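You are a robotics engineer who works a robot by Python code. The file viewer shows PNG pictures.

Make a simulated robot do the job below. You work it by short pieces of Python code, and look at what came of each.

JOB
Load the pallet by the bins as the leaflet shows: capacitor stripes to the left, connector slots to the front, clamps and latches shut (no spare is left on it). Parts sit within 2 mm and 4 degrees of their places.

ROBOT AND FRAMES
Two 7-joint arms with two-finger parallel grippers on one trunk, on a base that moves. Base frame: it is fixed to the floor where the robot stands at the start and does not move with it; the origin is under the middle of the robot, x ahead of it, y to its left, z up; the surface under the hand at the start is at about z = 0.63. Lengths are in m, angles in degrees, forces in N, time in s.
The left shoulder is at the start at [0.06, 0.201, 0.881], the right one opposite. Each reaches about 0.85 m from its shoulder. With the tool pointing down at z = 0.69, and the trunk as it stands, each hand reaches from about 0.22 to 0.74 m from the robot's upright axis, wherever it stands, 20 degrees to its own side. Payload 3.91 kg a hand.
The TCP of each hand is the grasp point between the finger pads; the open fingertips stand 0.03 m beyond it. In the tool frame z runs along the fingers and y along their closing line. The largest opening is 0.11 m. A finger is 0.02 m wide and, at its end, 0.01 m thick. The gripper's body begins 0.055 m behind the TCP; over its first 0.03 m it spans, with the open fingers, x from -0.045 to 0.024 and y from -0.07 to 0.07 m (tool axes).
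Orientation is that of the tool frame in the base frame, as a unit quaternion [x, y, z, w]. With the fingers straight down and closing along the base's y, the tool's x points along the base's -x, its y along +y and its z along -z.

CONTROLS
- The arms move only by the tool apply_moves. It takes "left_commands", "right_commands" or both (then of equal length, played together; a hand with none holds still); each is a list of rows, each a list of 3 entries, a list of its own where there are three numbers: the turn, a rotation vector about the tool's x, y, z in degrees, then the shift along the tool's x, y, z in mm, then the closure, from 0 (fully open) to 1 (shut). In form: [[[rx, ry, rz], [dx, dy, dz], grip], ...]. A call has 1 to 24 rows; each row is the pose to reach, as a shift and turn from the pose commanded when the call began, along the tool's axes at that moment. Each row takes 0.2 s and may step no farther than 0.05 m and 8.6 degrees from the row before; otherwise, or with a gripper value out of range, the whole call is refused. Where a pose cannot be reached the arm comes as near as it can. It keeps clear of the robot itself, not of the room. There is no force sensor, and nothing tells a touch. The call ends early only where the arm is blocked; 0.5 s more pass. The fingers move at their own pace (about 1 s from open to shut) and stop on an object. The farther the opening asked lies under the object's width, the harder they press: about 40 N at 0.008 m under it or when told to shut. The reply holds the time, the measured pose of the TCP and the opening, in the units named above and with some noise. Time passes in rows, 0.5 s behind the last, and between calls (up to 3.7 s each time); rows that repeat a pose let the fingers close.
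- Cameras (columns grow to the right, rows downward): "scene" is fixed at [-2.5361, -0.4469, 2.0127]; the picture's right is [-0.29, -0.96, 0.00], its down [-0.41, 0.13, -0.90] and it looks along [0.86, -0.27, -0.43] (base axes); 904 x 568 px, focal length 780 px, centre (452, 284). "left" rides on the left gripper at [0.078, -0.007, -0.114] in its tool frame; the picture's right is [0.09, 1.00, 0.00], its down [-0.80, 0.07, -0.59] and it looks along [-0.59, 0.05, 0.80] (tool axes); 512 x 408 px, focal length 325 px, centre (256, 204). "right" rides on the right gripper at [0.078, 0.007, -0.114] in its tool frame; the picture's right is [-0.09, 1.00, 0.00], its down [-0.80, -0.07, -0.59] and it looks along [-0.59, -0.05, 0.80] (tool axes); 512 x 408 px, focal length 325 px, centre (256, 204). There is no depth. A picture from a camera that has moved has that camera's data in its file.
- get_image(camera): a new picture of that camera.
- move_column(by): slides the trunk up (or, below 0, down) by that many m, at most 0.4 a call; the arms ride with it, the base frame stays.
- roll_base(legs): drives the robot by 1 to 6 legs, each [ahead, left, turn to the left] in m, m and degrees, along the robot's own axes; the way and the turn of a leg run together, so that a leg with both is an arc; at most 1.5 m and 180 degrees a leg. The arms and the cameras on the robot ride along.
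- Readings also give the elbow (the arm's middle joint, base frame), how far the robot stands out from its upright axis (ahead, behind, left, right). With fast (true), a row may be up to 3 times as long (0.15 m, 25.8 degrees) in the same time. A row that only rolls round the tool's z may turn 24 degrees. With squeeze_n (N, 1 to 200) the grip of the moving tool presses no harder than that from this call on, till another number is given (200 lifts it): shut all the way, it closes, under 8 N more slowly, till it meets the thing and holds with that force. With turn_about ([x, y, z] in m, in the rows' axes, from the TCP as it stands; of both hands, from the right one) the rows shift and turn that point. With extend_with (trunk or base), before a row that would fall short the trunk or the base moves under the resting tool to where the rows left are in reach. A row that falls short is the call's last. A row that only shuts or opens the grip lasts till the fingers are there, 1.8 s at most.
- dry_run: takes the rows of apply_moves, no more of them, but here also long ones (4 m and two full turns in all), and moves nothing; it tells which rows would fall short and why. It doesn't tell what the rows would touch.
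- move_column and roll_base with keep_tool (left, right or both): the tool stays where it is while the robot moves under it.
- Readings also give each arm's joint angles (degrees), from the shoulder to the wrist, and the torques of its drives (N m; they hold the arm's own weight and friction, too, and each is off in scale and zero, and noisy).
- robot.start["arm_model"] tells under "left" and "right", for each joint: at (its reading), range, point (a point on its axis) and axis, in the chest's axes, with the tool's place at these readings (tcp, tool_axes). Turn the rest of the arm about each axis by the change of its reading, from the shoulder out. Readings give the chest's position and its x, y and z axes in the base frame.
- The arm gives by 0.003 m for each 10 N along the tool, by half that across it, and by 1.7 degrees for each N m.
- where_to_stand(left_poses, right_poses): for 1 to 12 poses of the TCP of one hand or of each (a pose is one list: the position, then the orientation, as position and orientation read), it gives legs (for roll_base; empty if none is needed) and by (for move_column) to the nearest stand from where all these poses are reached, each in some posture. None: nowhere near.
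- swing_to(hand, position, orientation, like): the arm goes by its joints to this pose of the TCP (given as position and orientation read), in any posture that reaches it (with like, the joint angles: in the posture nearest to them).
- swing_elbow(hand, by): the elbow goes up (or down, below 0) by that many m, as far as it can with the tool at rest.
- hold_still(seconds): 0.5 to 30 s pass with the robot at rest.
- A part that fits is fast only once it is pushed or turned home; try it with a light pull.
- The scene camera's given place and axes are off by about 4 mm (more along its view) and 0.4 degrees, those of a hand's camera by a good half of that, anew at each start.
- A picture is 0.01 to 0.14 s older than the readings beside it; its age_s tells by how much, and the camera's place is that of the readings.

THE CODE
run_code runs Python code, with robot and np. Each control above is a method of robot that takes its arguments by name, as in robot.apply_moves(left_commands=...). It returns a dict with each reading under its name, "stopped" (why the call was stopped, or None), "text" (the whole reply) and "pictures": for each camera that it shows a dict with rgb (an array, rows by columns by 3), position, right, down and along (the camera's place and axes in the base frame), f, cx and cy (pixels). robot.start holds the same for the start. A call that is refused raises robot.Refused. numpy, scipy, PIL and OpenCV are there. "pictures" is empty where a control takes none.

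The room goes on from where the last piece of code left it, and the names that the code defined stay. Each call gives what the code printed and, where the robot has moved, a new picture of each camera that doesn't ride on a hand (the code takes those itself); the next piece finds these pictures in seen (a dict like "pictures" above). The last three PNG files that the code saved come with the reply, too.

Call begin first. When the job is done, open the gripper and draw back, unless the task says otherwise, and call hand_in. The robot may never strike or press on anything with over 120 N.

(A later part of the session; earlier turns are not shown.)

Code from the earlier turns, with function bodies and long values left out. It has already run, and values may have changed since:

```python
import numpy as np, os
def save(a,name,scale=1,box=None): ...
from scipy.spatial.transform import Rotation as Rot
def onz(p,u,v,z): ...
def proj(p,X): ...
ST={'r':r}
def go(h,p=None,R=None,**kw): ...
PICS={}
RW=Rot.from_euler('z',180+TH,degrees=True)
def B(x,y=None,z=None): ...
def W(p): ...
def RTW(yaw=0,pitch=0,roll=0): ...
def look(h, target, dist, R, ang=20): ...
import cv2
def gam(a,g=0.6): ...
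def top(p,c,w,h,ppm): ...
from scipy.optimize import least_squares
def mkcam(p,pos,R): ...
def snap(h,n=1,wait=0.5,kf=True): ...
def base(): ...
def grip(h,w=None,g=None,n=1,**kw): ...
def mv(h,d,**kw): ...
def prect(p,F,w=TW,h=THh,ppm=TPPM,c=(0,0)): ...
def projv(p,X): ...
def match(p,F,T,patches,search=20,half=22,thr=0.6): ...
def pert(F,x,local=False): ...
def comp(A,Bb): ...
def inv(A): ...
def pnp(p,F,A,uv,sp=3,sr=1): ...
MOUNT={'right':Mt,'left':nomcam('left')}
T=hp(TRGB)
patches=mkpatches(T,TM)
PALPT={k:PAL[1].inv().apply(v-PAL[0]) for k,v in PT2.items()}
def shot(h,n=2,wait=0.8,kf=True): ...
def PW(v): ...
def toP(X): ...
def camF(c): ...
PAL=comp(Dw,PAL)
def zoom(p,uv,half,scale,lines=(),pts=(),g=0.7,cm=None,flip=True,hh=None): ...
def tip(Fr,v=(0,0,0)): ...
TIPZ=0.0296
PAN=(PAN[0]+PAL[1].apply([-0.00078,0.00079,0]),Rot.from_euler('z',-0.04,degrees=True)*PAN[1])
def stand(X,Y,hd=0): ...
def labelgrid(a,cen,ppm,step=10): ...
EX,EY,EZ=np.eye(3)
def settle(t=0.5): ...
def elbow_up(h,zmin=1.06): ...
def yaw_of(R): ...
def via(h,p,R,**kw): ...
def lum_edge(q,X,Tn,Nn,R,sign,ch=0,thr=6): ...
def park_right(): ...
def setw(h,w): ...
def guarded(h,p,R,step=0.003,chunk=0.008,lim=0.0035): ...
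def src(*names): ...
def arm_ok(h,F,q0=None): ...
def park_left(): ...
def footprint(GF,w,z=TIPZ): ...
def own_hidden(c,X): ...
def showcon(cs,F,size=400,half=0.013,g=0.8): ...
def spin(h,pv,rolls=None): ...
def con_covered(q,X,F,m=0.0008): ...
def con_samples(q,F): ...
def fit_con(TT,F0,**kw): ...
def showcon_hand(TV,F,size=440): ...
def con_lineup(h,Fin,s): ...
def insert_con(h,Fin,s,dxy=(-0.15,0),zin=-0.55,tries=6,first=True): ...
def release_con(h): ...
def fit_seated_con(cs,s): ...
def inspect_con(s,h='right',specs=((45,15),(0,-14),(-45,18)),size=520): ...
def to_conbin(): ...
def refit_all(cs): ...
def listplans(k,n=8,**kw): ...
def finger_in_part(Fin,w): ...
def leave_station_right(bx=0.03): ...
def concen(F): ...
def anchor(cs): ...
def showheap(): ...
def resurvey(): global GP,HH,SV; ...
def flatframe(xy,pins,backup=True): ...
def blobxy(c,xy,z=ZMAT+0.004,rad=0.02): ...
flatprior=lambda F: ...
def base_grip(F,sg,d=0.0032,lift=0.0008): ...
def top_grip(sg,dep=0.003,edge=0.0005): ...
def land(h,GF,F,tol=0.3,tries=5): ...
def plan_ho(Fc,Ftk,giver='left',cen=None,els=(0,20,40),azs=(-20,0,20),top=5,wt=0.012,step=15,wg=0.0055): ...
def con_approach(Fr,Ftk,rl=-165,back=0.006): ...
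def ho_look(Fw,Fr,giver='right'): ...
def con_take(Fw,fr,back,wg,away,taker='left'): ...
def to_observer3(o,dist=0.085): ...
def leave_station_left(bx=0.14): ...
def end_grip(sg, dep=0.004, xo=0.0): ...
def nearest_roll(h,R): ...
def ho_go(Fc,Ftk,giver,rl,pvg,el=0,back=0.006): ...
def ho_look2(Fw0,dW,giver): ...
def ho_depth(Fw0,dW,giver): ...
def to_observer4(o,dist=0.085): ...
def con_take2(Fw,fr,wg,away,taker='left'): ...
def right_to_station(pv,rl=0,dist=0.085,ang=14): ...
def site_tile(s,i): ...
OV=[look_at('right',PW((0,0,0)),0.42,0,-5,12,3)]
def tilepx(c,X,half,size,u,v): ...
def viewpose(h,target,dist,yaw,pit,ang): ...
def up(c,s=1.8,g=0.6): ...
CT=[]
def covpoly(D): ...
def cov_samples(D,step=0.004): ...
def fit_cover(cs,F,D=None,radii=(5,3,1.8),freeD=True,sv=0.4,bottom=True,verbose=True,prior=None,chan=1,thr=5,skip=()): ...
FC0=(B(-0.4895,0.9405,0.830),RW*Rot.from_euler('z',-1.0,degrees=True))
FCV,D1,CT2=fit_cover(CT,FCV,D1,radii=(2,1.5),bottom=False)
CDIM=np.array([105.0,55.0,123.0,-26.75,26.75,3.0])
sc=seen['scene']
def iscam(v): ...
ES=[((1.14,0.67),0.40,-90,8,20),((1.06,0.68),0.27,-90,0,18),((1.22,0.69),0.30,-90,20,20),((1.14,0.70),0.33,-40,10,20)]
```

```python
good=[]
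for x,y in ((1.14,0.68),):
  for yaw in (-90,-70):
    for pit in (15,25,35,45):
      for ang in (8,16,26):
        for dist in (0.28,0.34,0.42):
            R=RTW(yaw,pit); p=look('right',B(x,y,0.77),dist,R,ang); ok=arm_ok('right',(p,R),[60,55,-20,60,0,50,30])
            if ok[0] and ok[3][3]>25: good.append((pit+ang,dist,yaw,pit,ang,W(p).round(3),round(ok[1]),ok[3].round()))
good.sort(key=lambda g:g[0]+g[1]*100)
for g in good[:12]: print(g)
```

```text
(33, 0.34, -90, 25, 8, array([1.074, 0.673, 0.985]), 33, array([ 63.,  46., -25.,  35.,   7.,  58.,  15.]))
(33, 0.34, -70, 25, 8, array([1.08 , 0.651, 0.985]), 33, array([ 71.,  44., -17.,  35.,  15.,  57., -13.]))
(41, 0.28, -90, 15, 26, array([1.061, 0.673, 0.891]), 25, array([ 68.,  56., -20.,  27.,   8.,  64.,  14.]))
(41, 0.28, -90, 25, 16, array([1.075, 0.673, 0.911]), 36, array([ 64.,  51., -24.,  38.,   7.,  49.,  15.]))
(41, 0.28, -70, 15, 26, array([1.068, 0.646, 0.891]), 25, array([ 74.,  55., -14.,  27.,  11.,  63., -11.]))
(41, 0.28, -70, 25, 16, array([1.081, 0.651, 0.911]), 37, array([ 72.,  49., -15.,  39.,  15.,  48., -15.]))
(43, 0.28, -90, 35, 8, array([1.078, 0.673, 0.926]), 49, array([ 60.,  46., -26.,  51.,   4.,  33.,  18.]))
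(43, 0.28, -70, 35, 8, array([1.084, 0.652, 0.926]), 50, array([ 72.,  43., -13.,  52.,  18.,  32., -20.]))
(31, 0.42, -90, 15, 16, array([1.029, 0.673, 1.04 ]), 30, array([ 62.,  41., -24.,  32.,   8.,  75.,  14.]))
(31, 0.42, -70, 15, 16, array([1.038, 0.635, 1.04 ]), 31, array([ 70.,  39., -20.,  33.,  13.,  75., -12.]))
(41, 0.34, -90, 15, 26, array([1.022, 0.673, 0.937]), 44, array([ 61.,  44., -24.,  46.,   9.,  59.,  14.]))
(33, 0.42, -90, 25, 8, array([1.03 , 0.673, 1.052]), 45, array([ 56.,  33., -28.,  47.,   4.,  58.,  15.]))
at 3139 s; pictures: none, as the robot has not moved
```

```python
EXV=[]
via('right',B(0.80,0.70,1.02),RTW(-60,10),g=0,step=0.025,astep=6); elbow_up('right',1.2)
for (x,y),dist,yaw,pit,ang in (((1.14,0.68),0.40,-90,18,15),((1.13,0.68),0.33,-90,25,10),((1.16,0.69),0.29,-90,35,10),((1.05,0.68),0.25,-90,12,18)):
    R=RTW(yaw,pit); via('right',look('right',B(x,y,0.77),dist,R,ang),R,g=0,step=0.025,astep=6); EXV.append(shot('right',4))
via('right',B(0.80,0.70,1.02),RTW(-60,10),g=0,step=0.025,astep=6)
save(np.vstack([np.hstack([up(c,1.8,0.7)[240:] for c in EXV[:2]]),np.hstack([up(c,1.8,0.7)[240:] for c in EXV[2:]])]),'m.png')
```

```text
at 3154 s; pictures: scene, m.png
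```

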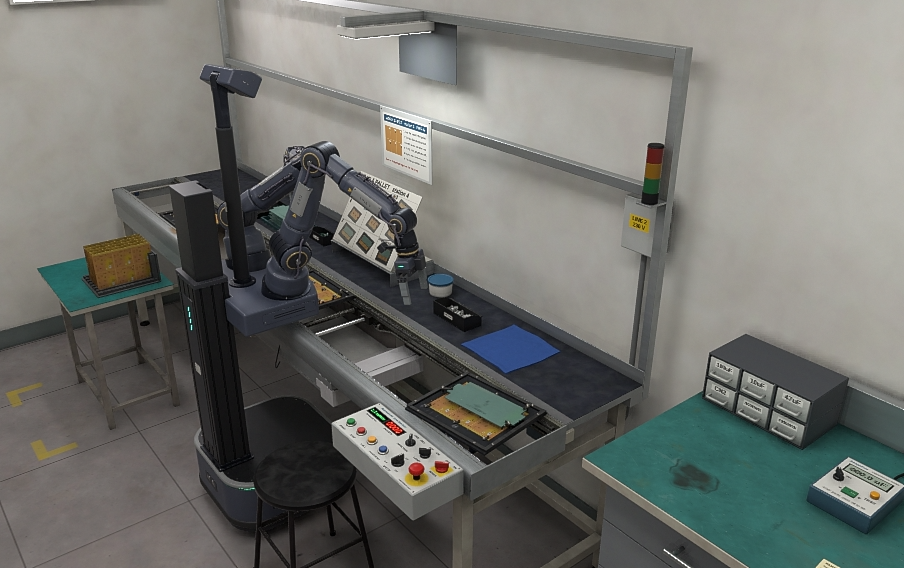

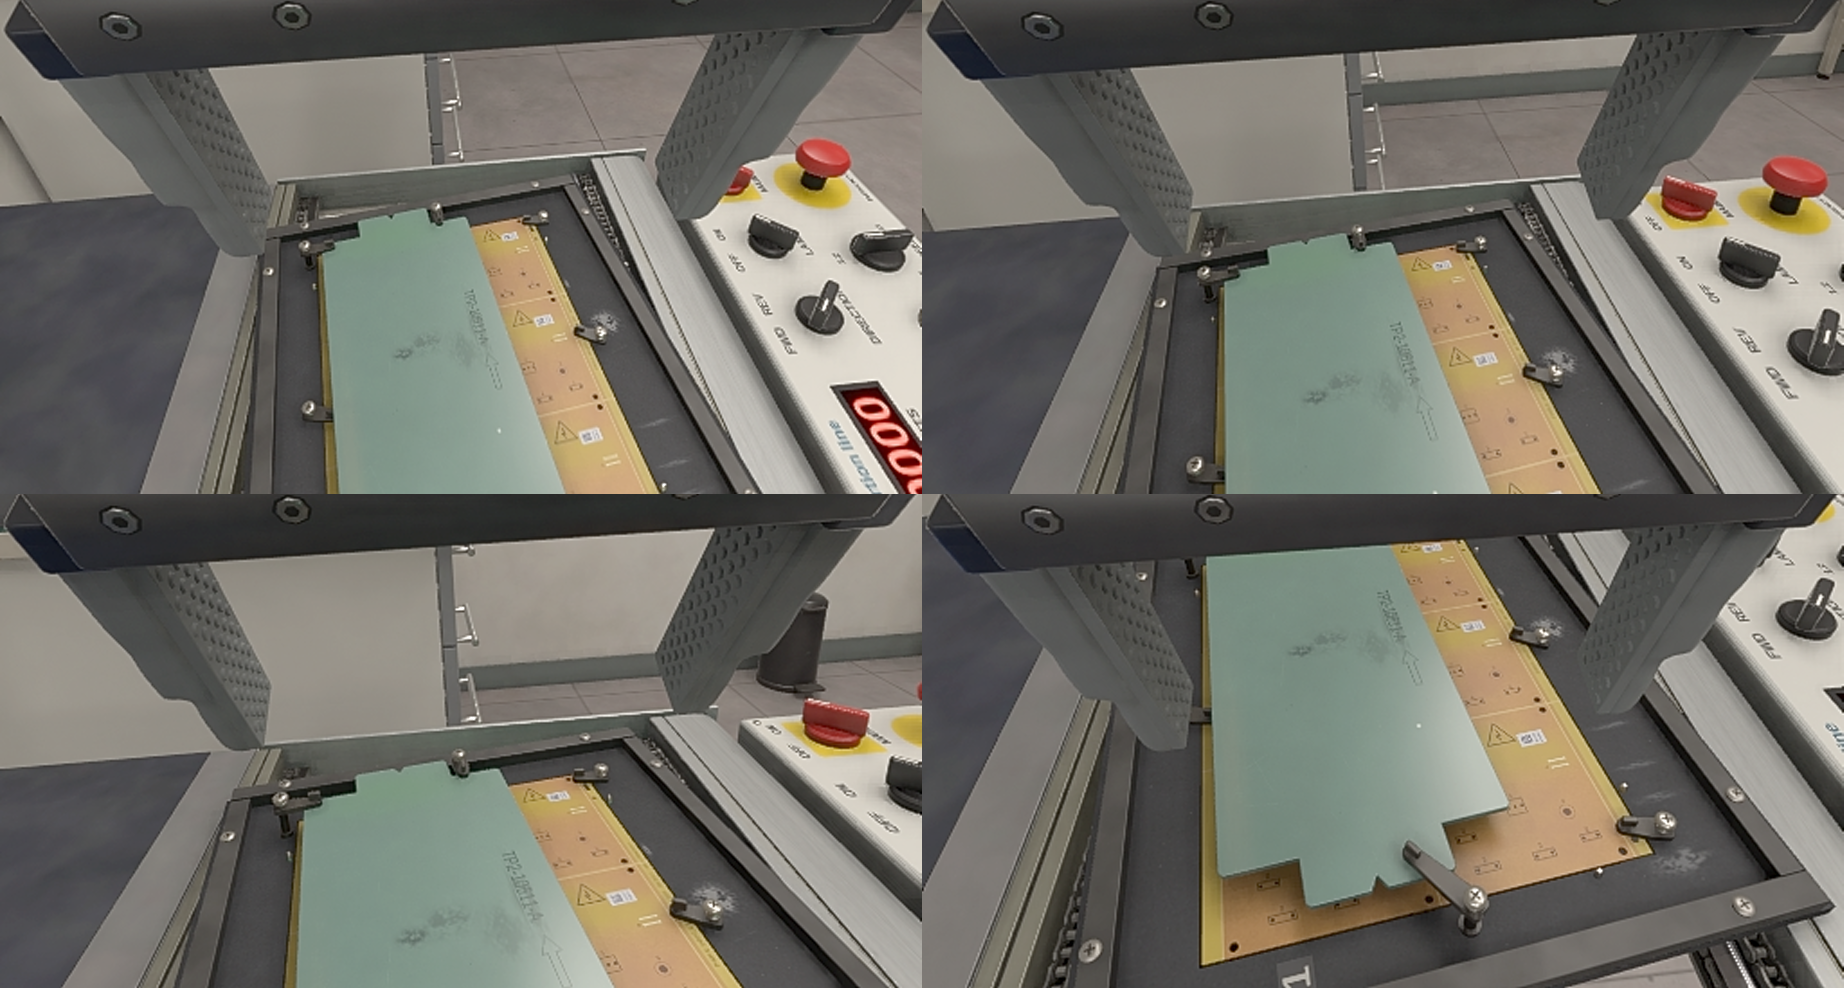

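```python
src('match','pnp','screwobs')
cen=np.array([1.14,0.67,0.7597])
o=[labelgrid(gam(top(c,cen,0.36,0.30,2400),0.7),cen,2400,20) for c in (EXV[0],EXV[3])]
save(np.hstack(o),'m.png')
```

```text
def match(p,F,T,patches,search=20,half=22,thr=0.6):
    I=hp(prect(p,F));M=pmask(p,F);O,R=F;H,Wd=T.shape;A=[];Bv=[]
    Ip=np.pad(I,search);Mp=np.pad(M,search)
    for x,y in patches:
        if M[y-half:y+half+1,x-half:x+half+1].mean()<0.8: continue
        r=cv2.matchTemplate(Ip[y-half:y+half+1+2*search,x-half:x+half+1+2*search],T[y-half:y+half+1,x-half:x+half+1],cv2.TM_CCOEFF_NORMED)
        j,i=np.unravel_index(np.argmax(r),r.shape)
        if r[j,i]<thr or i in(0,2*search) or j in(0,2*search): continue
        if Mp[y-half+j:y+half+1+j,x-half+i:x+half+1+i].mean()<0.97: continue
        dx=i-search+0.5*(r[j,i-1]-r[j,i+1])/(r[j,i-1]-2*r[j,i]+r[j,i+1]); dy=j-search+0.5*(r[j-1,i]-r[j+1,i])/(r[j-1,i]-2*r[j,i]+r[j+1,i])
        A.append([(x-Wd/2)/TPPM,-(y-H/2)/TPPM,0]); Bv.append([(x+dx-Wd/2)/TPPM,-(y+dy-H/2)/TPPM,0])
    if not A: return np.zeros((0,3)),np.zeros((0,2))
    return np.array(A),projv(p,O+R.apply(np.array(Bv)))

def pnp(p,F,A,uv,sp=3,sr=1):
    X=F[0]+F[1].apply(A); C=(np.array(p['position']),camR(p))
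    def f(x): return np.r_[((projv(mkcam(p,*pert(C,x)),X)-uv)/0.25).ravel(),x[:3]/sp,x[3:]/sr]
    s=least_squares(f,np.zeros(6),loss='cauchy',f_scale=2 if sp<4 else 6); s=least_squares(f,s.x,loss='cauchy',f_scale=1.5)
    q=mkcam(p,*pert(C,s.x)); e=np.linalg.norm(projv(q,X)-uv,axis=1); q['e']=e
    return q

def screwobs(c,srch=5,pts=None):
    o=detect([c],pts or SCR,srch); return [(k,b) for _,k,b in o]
at 3154 s; pictures: m.png
```

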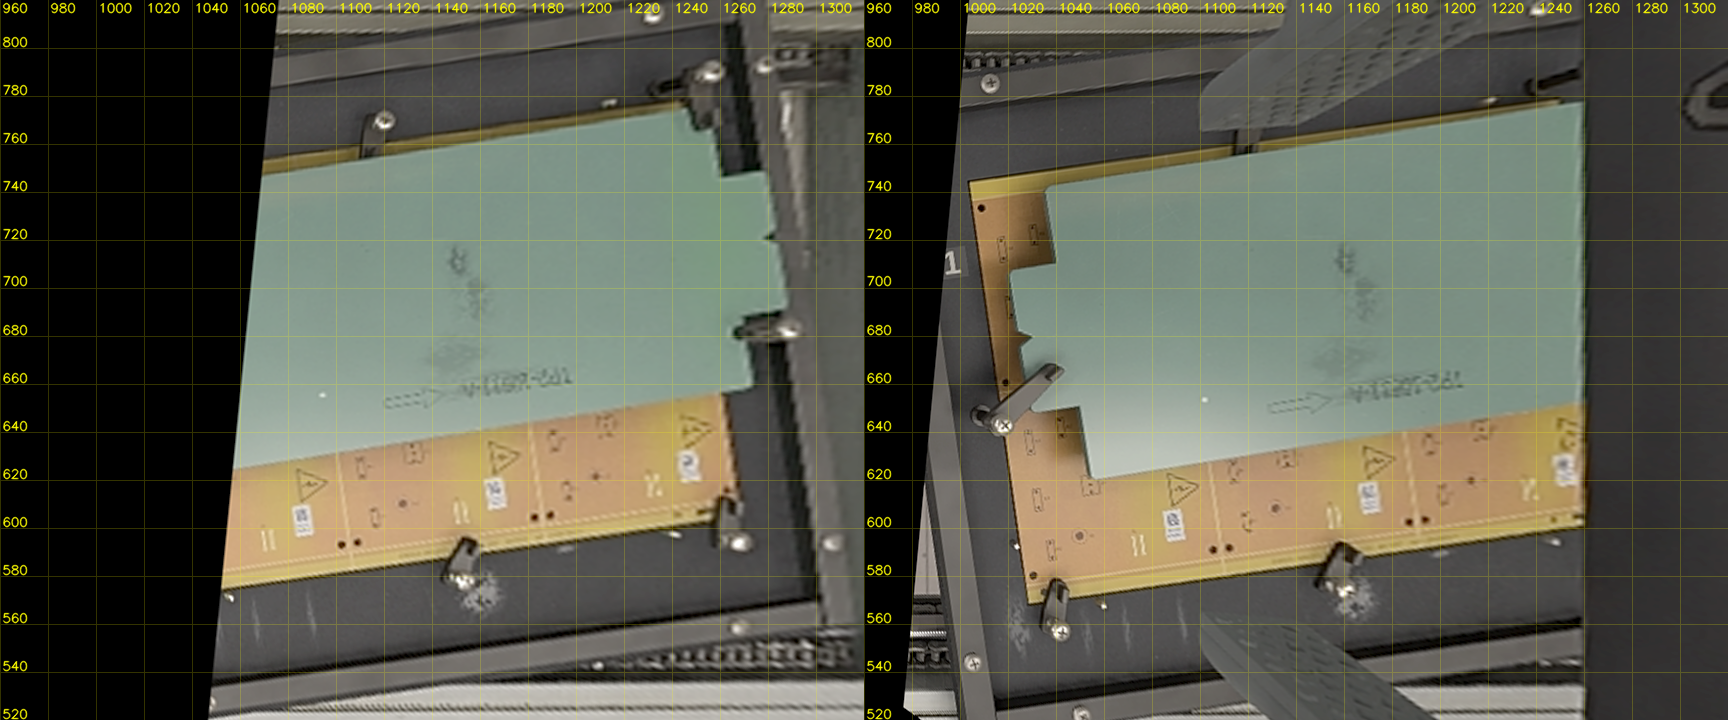

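```python
def rp(c,u,v): return proj(c,B(cen[0]+(u-432)/2400,cen[1]-(v-360)/2400,cen[2]))
ob=[(3,PALPT['cFL'],rp(EXV[3],1061-864,631)),(3,PALPT['cFM'],rp(EXV[3],1346-864,590)),(3,PALPT['lL'],rp(EXV[3],1002-864,425))]
ob+=[(0,PALPT[k],rp(EXV[0],*uv)) for k,uv in dict(cB=(384,120),lBR=(712,70),lR=(789,328),cFR=(741,543),cFM=(463,581),sRF=(833,543),sRB=(766,65),sBR=(654,16)).items()]
F0=(B(1.13,0.675,0.77),RW*Rot.from_euler('z',8,degrees=True))
s=least_squares(lambda x:np.concatenate([np.array(proj(EXV[i],pert(F0,x)[0]+pert(F0,x)[1].apply(P)))-uv for i,P,uv in ob]),np.zeros(6),loss='soft_l1'); PEX=pert(F0,s.x); print(W(PEX[0]).round(4),(RW.inv()*PEX[1]).as_rotvec(degrees=True).round(2),s.fun.round(1))
# bring the cameras into my pallet's frame
Tr=comp(PAL,inv(PEX)); EXC=[]
for c in EXV:
    q=mkcam(c,*comp(Tr,camF(c))); q['tool']=comp(Tr,c['tool'])
    for srch in (14,5,3):
        A,uv=match(q,PAN,T,patches,srch)
        if len(A)>=6: q=pnp(q,PAN,A,uv,1.0,0.2)
    q['tool']=comp(camF(q),inv(MOUNT['right'])); print(len(A),np.median(q['e']).round(2) if 'e' in q else None,(W(q['position']-comp(Tr,camF(c))[0])*1e3).round(1)); EXC.append(q)
F0=(PW((10,23.5,14.5)),PAL[1]*Rot.from_euler('z',0.8,degrees=True))
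FEX,D2,EXC2=fit_cover(EXC,F0,freeD=False,bottom=False,sv=0.2,radii=(4,2.5,1.5),chan=1,prior=lambda G:(PAL[1].inv()*G[1]).as_rotvec(degrees=True)[:2]/0.05,thr=3)
print(toP(FEX[0]).round(2),(PAL[1].inv()*FEX[1]).as_rotvec(degrees=True).round(2), toP(PAN[0]).round(2),(PAL[1].inv()*PAN[1]).as_rotvec(degrees=True).round(2))
def covL(F,D=None,col=(255,0,0)):
    P=covpoly(CDIM if D is None else D); P=np.c_[np.r_[P,P[:1]],np.zeros(13)]; return [(F[0]+F[1].apply(P),col)]
def rectL(c,F,w,h,ppm,lines=(),g=0.7,cxy=(0,0)):
    a=np.ascontiguousarray(gam(prect(c,F,w,h,ppm,cxy),g).astype(np.uint8))
    for l,col in lines:
        P=F[1].inv().apply(np.array(l)-F[0]); o=F[1].inv().apply(c['position']-F[0]); P=o+(P-o)*(o[2]/(o[2]-P[:,2:3]))
        q=np.c_[(P[:,0]-cxy[0])*ppm+int(w*ppm)/2,-(P[:,1]-cxy[1])*ppm+int(h*ppm)/2]; cv2.polylines(a,[np.round(q*16).astype(np.int32)],False,col,1,cv2.LINE_AA,4)
    return a
Fz=(PW((0,0,14.5)),PAL[1]); save(np.hstack([labelgrid(rectL(c,Fz,0.30,0.24,3000,covL(FEX)),(0,0),3000,20) for c in (EXC2[0],EXC2[3])]),'m.png')
```

```text
[1.1276 0.6746 0.7721] [0.23 0.01 8.22] [-0.3 -1.   0.2  0.4  0.2  0.2 -0.7  0.2 -0.4 -0.2 -0.2  0.   0.2 -0.1  0.1  0.6  0.2 -0.2  0.1 -0.1  0.7 -0. ]
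32 0.07 [-0.6 -0.3  0.4]
29 0.1 [-0.9  0.   1. ]
20 0.07 [-1.3 -0.   0.6]
32 0.08 [-1.  -0.6  0.7]
n [122 106  94  90] res 0.11 bias 0.15 centre [146.  691.8 773.3] rot [-0.08 -0.01  1.17] dims [105.    55.   123.   -26.75  26.75   3.  ] shifts [[0.0, 0.1, 0.2], [-0.1, 0.1, 0.0], [-0.0, 0.0, -0.2], [0.1, -0.2, -0.0]]
[10.95 22.91 13.38] [-0.03 -0.11  0.86] [0.02 0.3  0.17] [ 0.06 -0.08 -0.02]
at 3154 s; pictures: m.png
```

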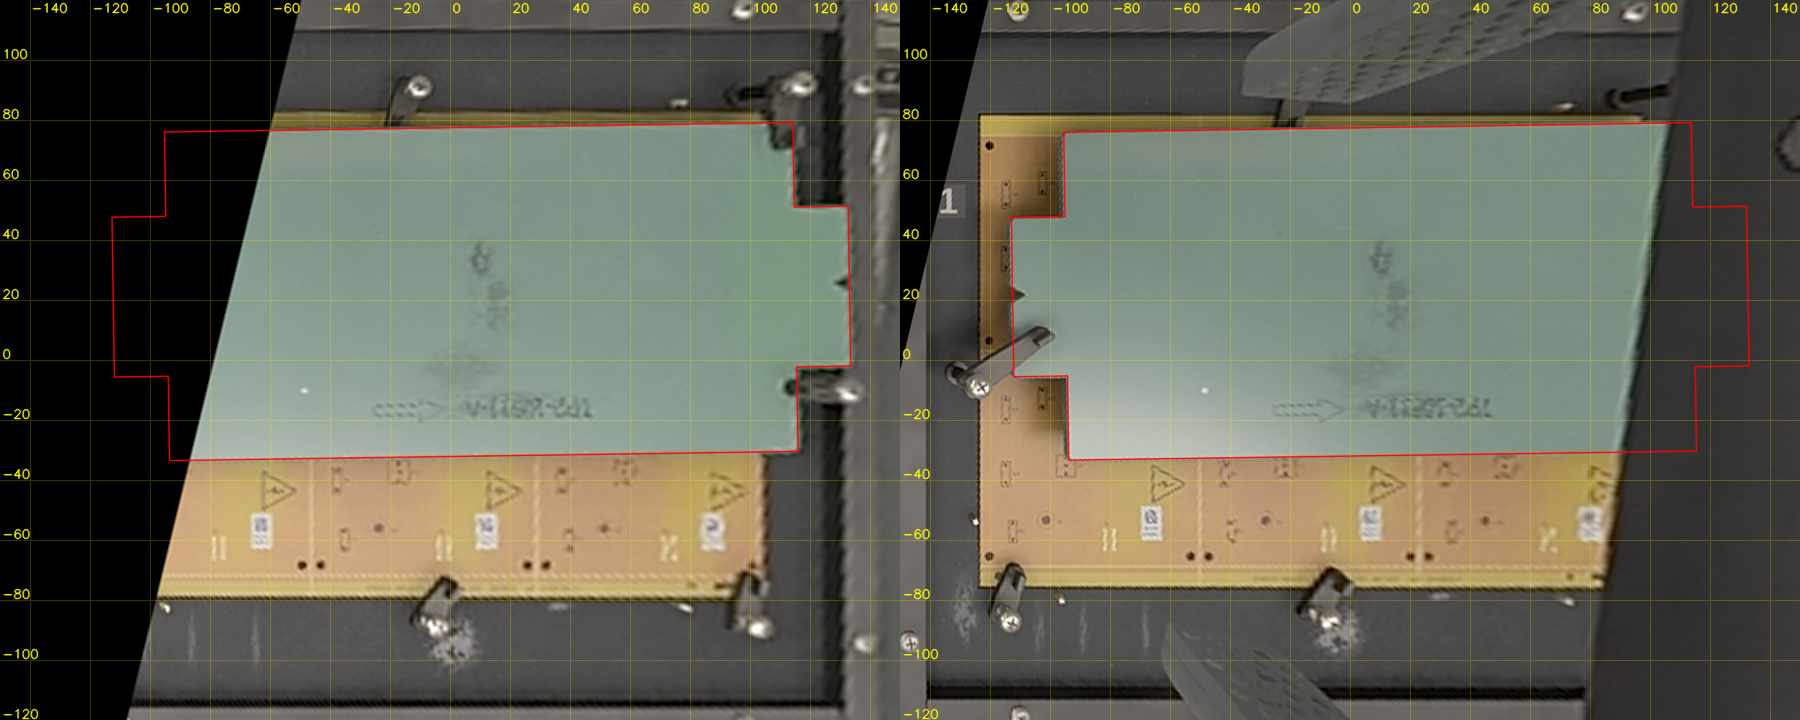

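```python
def latchview(c,k,z=17.5,angs=(),ppm=7000,w=0.075,L=30,g=0.55):
    p=PALPT[k][:2]*1e3; F=(PW((p[0],p[1],z)),PAL[1])
    ls=[([PW((p[0],p[1],z)),PW((p[0]+L*np.cos(np.radians(a)),p[1]+L*np.sin(np.radians(a)),z))],(255,0,0)) for a in angs]
    return labelgrid(rectL(c,F,w,w,ppm,ls,g),(0,0),ppm,10)
save(np.vstack([np.hstack([latchview(EXC2[3],'lL',angs=(31,)),latchview(EXC2[2],'lR',angs=(185,)),latchview(EXC2[2],'lBR',angs=(274,))]),np.hstack([latchview(OV[5],'lL'),latchview(OV[1],'lR'),latchview(OV[0],'lBR')])]),'m.png')
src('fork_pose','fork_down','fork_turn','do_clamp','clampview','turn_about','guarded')
```

```text
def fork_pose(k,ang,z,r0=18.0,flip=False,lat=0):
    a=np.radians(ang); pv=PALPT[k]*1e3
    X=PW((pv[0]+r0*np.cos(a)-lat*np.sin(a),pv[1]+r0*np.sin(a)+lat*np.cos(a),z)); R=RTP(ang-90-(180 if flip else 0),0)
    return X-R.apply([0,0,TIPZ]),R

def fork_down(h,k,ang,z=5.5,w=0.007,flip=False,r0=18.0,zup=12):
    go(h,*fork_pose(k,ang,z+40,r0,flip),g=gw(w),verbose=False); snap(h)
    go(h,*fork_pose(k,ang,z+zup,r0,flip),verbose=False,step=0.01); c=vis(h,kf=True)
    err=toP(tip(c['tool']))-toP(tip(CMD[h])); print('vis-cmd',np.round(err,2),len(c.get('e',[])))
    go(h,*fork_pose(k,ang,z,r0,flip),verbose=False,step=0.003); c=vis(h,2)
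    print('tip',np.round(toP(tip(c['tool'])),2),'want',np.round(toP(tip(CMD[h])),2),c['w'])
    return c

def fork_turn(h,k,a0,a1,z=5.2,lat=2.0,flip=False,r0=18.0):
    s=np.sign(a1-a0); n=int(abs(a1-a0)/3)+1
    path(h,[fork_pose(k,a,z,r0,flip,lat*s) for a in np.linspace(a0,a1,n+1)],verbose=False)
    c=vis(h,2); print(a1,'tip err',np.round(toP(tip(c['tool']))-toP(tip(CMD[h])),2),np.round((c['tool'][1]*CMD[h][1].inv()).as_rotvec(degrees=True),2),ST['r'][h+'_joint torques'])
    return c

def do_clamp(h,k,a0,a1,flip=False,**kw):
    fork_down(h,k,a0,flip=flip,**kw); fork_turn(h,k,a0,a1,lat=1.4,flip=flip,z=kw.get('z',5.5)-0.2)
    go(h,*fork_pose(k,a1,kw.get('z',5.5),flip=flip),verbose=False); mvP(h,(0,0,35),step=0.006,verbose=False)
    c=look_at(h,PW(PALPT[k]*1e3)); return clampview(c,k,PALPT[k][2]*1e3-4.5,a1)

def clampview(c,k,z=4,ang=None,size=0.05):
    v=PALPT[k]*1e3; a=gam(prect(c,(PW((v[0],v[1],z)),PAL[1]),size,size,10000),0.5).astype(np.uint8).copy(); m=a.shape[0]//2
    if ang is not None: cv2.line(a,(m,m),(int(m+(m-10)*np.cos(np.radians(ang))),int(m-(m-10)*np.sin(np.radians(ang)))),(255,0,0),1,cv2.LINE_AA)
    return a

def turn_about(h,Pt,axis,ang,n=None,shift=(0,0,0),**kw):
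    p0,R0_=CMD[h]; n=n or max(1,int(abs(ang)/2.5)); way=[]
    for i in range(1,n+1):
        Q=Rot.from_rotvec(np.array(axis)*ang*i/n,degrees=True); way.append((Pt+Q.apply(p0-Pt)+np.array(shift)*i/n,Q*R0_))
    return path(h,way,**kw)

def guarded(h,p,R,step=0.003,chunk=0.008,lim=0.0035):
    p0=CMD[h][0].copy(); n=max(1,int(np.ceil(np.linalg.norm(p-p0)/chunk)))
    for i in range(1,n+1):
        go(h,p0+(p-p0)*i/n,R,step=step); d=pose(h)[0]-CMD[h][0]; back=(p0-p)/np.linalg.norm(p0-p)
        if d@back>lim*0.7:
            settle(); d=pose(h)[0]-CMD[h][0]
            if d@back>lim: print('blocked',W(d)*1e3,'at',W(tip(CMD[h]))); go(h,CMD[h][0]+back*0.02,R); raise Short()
at 3154 s; pictures: m.png
```

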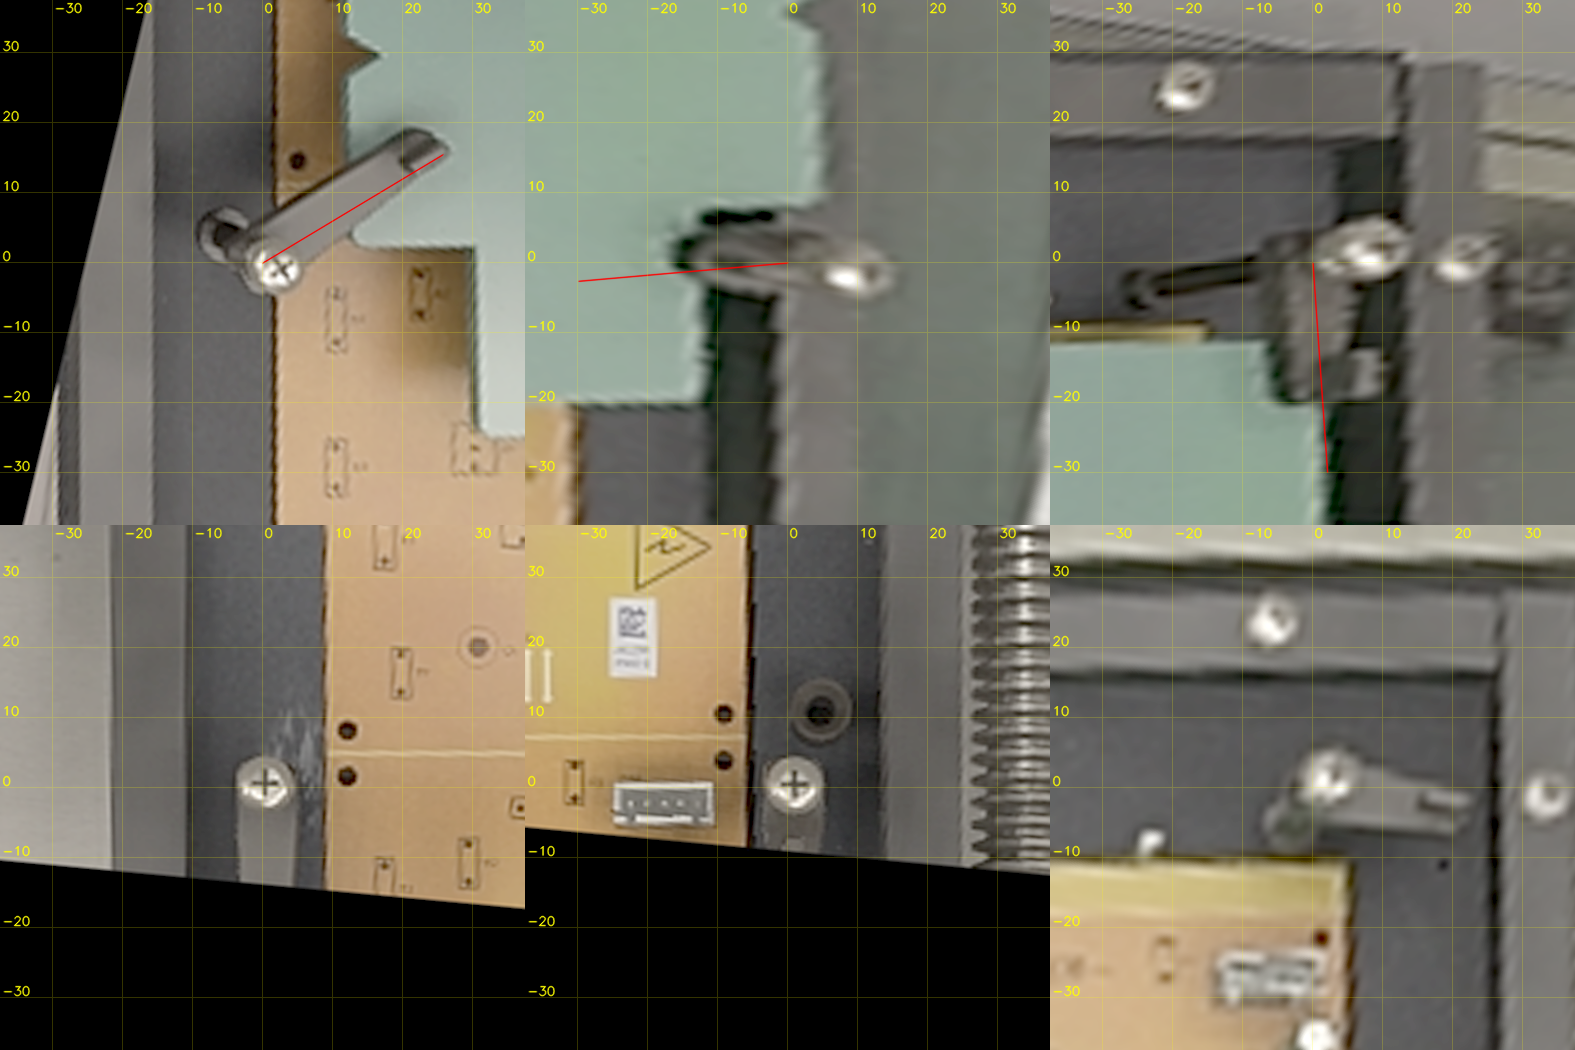

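```python
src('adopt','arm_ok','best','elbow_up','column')
park_right(); stand(-0.17,0.43)
COVT=(PW((10.5,22.7,14.5)),PAL[1]*Rot.from_euler('z',0.86,degrees=True))
def tabgrip(F,sg=-1,xo=-116.6,dep=8.5):
    R=F[1]*Rot.from_matrix(np.array([[sg,0,0],[0,-sg,0],[0,0,-1.]]))
    return F[0]+F[1].apply([xo*1e-3,0,-dep*1e-3])-R.apply([0,0,TIPZ]),R
for sg in (-1,1):
    G=tabgrip(FCV,sg); print(sg,yaw_of(G[1]),arm_ok('left',G,[0,50,0,100,0,40,0]))
print(ST['r']['left_joint angles'],ST['r'].get('chest'))
```

```text
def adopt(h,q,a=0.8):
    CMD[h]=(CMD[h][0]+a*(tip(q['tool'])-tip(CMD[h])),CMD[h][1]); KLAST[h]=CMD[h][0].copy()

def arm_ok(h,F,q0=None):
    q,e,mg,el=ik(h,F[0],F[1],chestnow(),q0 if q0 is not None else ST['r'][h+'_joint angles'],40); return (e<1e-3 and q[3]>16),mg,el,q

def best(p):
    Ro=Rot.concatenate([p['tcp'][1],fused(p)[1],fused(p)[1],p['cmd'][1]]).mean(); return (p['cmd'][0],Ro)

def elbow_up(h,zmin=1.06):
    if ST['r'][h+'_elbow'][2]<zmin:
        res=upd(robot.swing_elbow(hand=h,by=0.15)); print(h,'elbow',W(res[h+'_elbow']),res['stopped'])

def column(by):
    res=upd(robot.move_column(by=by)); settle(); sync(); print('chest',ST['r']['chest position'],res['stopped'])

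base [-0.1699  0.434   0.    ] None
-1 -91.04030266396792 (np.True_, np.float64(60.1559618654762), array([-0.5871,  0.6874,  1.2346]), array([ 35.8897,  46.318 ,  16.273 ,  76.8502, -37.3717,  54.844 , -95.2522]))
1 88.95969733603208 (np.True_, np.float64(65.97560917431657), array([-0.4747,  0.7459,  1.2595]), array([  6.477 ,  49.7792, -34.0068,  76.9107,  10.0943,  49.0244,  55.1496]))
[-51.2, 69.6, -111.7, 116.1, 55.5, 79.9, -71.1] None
at 3160 s; pictures: scene
```

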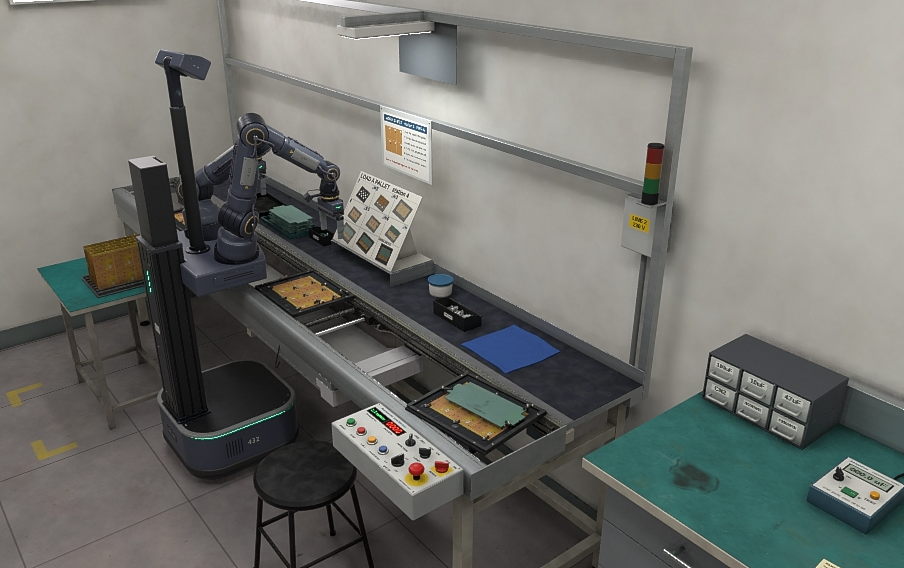

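```python
print(W(ST['r']['left_elbow']),ST['r']['chest position'])
for i in range(2): elbow_up('left',2.0); print(ST['r']['left_joint angles'])
G=tabgrip(FCV,-1); setw('left',0.068)
via('left',G[0]+[0,0,0.09],G[1],step=0.025,astep=6); elbow_up('left',2.0); print(ST['r']['left_joint angles']); snap('left')
go('left',G[0]+[0,0,0.035],G[1],step=0.015); c=shot('left',3,0.6)
F1,_,cc=fit_cover([c],FCV,freeD=False,bottom=False,sv=0.01,prior=lambda G_:np.r_[(FCV[1].inv()*G_[1]).as_rotvec(degrees=True)[:2]/0.05,(G_[0][2]-FCV[0][2])/0.0005])
def drawL(c,lines,s=3,g=0.7):
    a=zoom(c,(256,204),256,s,lines,g=g,hh=204); return a
fl=[(l,(0,255,255)) for l in footprint(G,0.068)]
save(drawL(c,covL(F1)+fl)[350:],'m.png')
```

```text
[-0.1817  0.6874  1.2573] [0.3158, -0.3387, 1.0643]
left elbow [-0.3764  0.558   1.3926] None
[-57.8, 22.4, -80.1, 116.0, 3.9, 52.6, -22.2]
left elbow [-0.3766  0.5559  1.3906] None
[-57.8, 22.5, -80.1, 116.0, 4.1, 52.6, -22.3]
left width 0.068 None
left elbow [-0.4722  0.7047  1.3035] None
[3.2, 40.0, -33.4, 75.4, 4.0, 59.6, -121.0]
n [10] res 0.05 bias 0.07 centre [-490.1  940.3  828.9] rot [ 0.08  0.06 -1.01] dims [105.    55.   123.   -26.75  26.75   3.  ] shifts [[-0.0, -0.0, 0.0]]
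at 3171 s; pictures: scene, m.png
```

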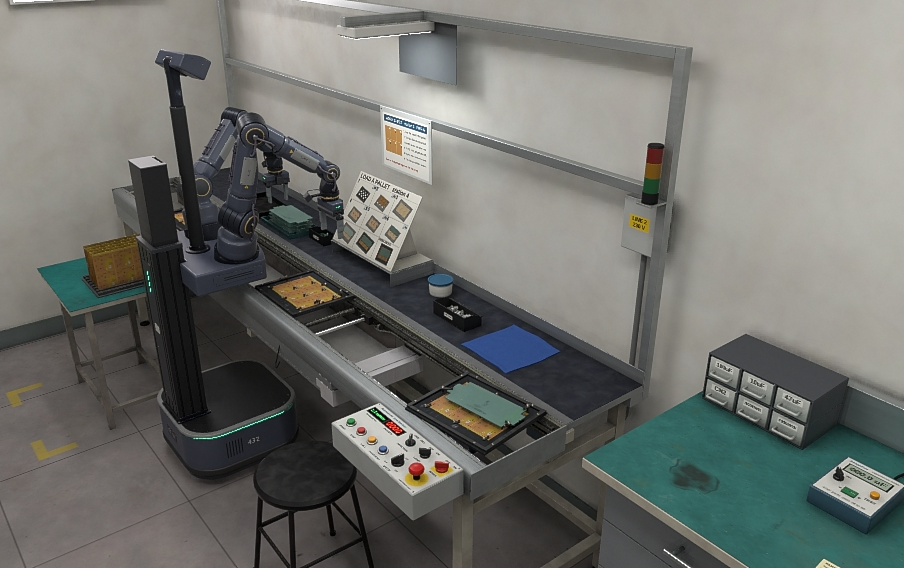

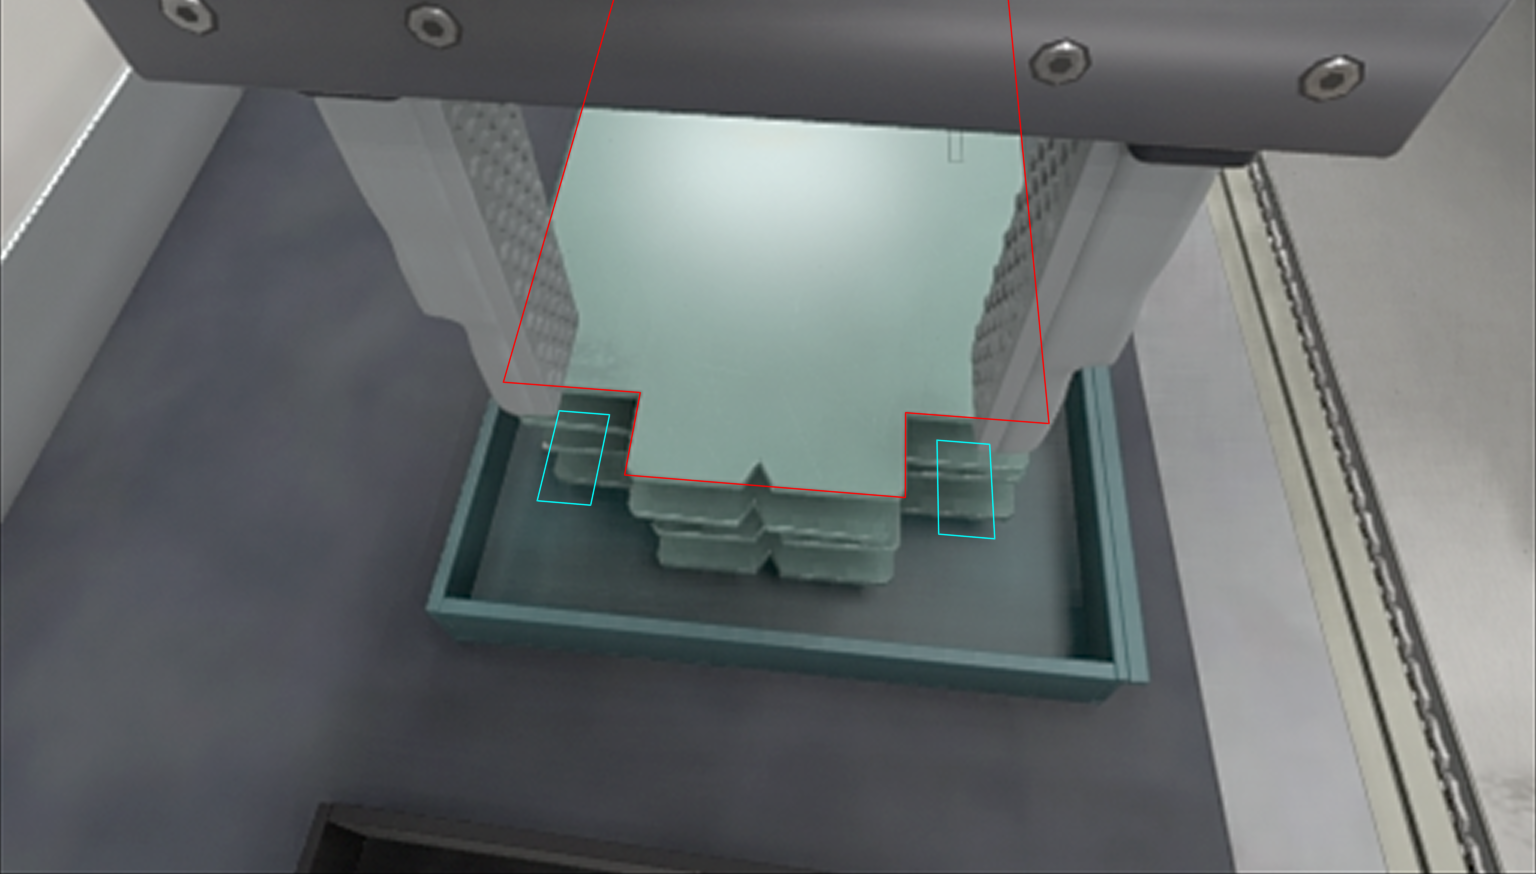

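```python
CD0=CDIM.copy(); CD0[5]=0.0
def covfit1(cs,F,zs=0.0005,ts=0.05,**kw):
    return fit_cover(cs,F,CD0,freeD=False,sv=kw.pop('sv',0.01),prior=lambda G_:np.r_[(F[1].inv()*G_[1]).as_rotvec(degrees=True)[:2]/ts,(G_[0][2]-F[0][2])/zs],**kw)[0]
F1=covfit1([c],FCV); G=tabgrip(F1,-1)
Fo=viewpose('right',(-0.39,0.94,0.83),0.26,40,42,18); print(W(Fo[0]).round(3),arm_ok('right',Fo))
via('right',B(-0.05,0.78,1.0),RTW(30,15),g=0,step=0.025,astep=6); elbow_up('right',1.25); via('right',*Fo,g=0,step=0.02,astep=6); print(ST['r']['right_joint angles'])
go('left',G[0]+[0,0,0.014],G[1],step=0.007); c=shot('left',3,0.6); F2=covfit1([c],F1); G=tabgrip(F2,-1)
guarded('left',G[0],G[1],0.003,0.007); c=shot('left',3,0.6); F3=covfit1([c],F2); print('tip in cover',(F3[1].inv().apply(tip(c['tool'])-F3[0])*1e3).round(2),(G[1].inv()*c['tool'][1]).as_rotvec(degrees=True).round(2))
cr0=shot('right',3,0.2)
save(np.vstack([drawL(c,covL(F3),2.4)[280:750],drawL(cr0,covL(F3),2.4)[330:]]),'m.png')
```

```text
n [26] res 0.17 bias 0.08 centre [-490.9  940.8  828.7] rot [ 0.06  0.06 -0.77] dims [105.    55.   123.   -26.75  26.75   0.  ] shifts [[0.0, -0.0, 0.0]]
[-0.326  0.875  0.927] (np.True_, np.float64(45.188261347769426), array([-0.128 ,  0.6235,  1.3326]), array([-60.7647,  54.3188, -23.5761, 106.8117, -10.6182,  -6.3678,  16.3045]))
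[-62.1, 54.6, -25.0, 107.1, -17.0, -6.7, 23.5]
n [21] res 0.09 bias 0.08 centre [-490.7  940.5  828.3] rot [ 0.06  0.06 -0.77] dims [105.    55.   123.   -26.75  26.75   0.  ] shifts [[-0.0, 0.0, 0.0]]
n [20] res 0.07 bias 0.08 centre [-491.2  939.6  828.2] rot [ 0.06  0.05 -1.19] dims [105.    55.   123.   -26.75  26.75   0.  ] shifts [[-0.0, 0.0, 0.0]]
tip in cover [-116.02   -0.19   -8.11] [ 0.27 -0.06 -0.15]
at 3183 s; pictures: scene, m.png
```

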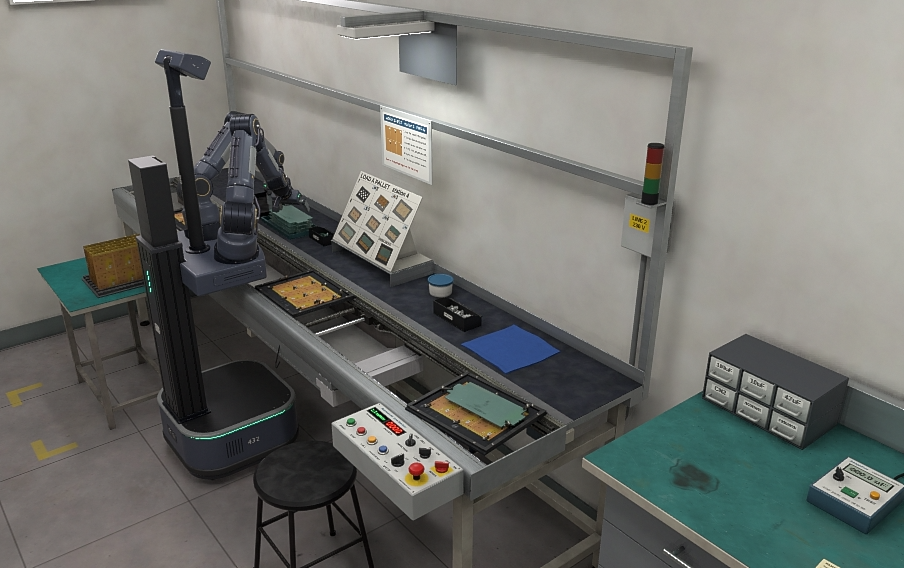

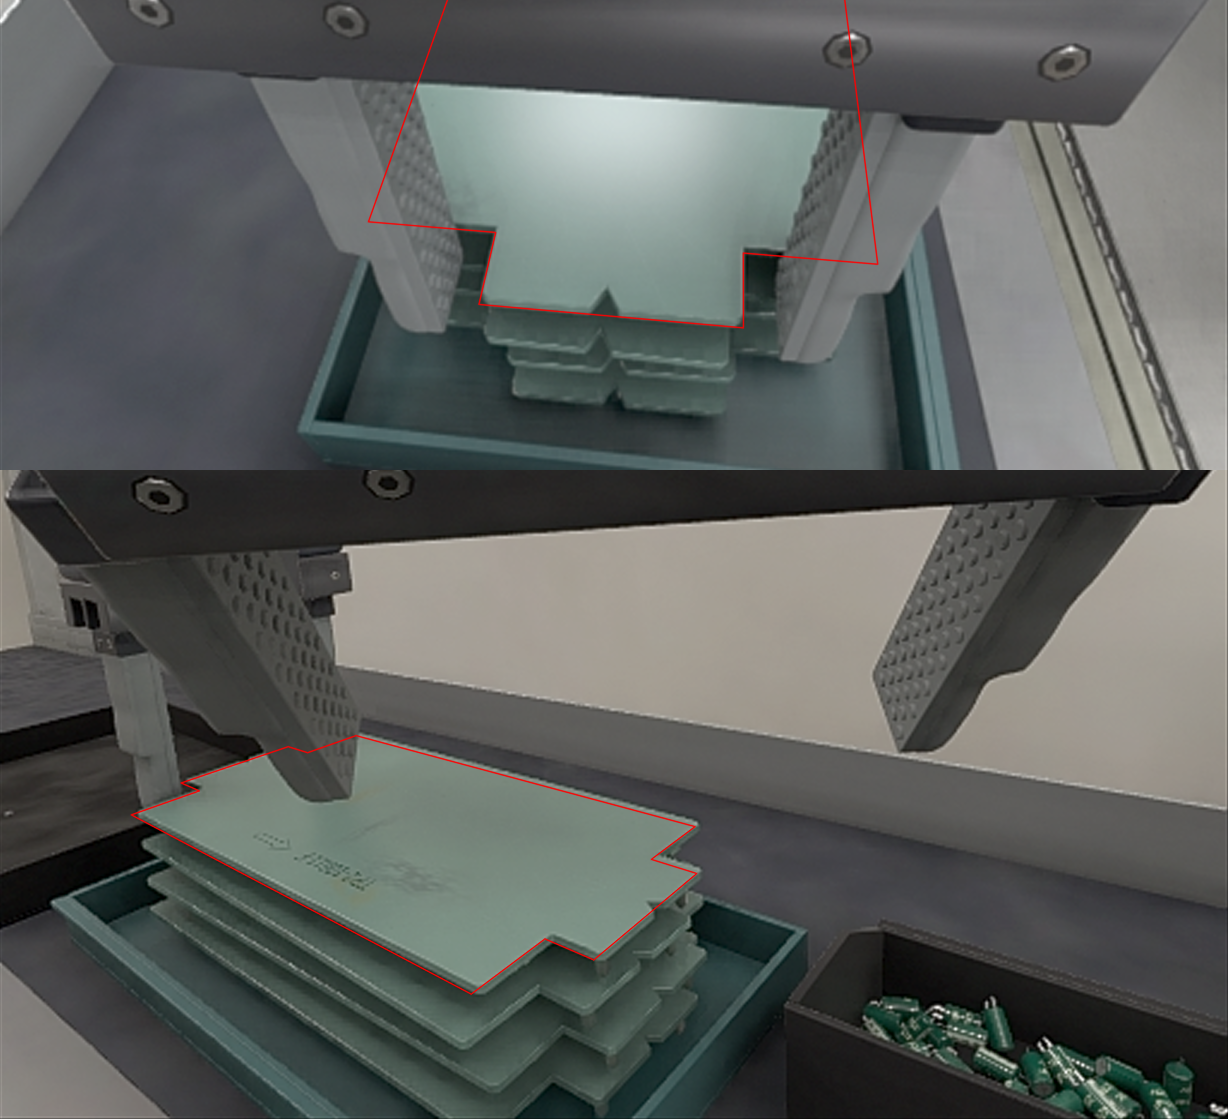

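```python
mv('left',(0.0007,0,0)); settle()
grip('left',g=1,squeeze_n=10); settle(0.8); print(ST['r']['left_width'])
grip('left',g=1,squeeze_n=200); settle(0.8); print(ST['r']['left_width'],ST['r']['left_joint torques'])
cl1=shot('left',3,0.2,kf=False); cr1=shot('right',3,0.0,kf=False)
mv('left',(0,0,0.006),step=0.001); settle(1.0); print(ST['r']['left_width'],ST['r']['left_joint torques'])
cl2=shot('left',3,0.2,kf=False); cr2=shot('right',3,0.0,kf=False)
Fa=fit_cover([cr1],FCV,CD0,freeD=False,sv=0.01,prior=lambda G_:np.r_[(FCV[1].inv()*G_[1]).as_rotvec(degrees=True)[:2]/0.05])[0]
save(np.vstack([drawL(cr1,covL(Fa),3)[700:1200],drawL(cr2,covL((Fa[0]+[0,0,0.006],Fa[1])),3)[700:1200]]),'m.png')
save(np.vstack([drawL(cl1,[],3)[400:850],drawL(cl2,[],3)[400:850]]),'m2.png')
```

```text
left width 0.0533 None
0.0532
left width 0.0526 None
0.0526 [-5.7, -15.28, -0.99, -4.37, 0.11, -0.07, 0.0]
0.0526 [-6.1, -16.46, -0.7, -4.48, 0.17, 0.04, -0.04]
n [147] res 0.06 bias 0.09 centre [-490.1  941.   829.4] rot [ 0.03  0.08 -1.15] dims [105.    55.   123.   -26.75  26.75   0.  ] shifts [[0.0, -0.0, -0.0]]
at 3192 s; pictures: scene, m.png, m2.png
```

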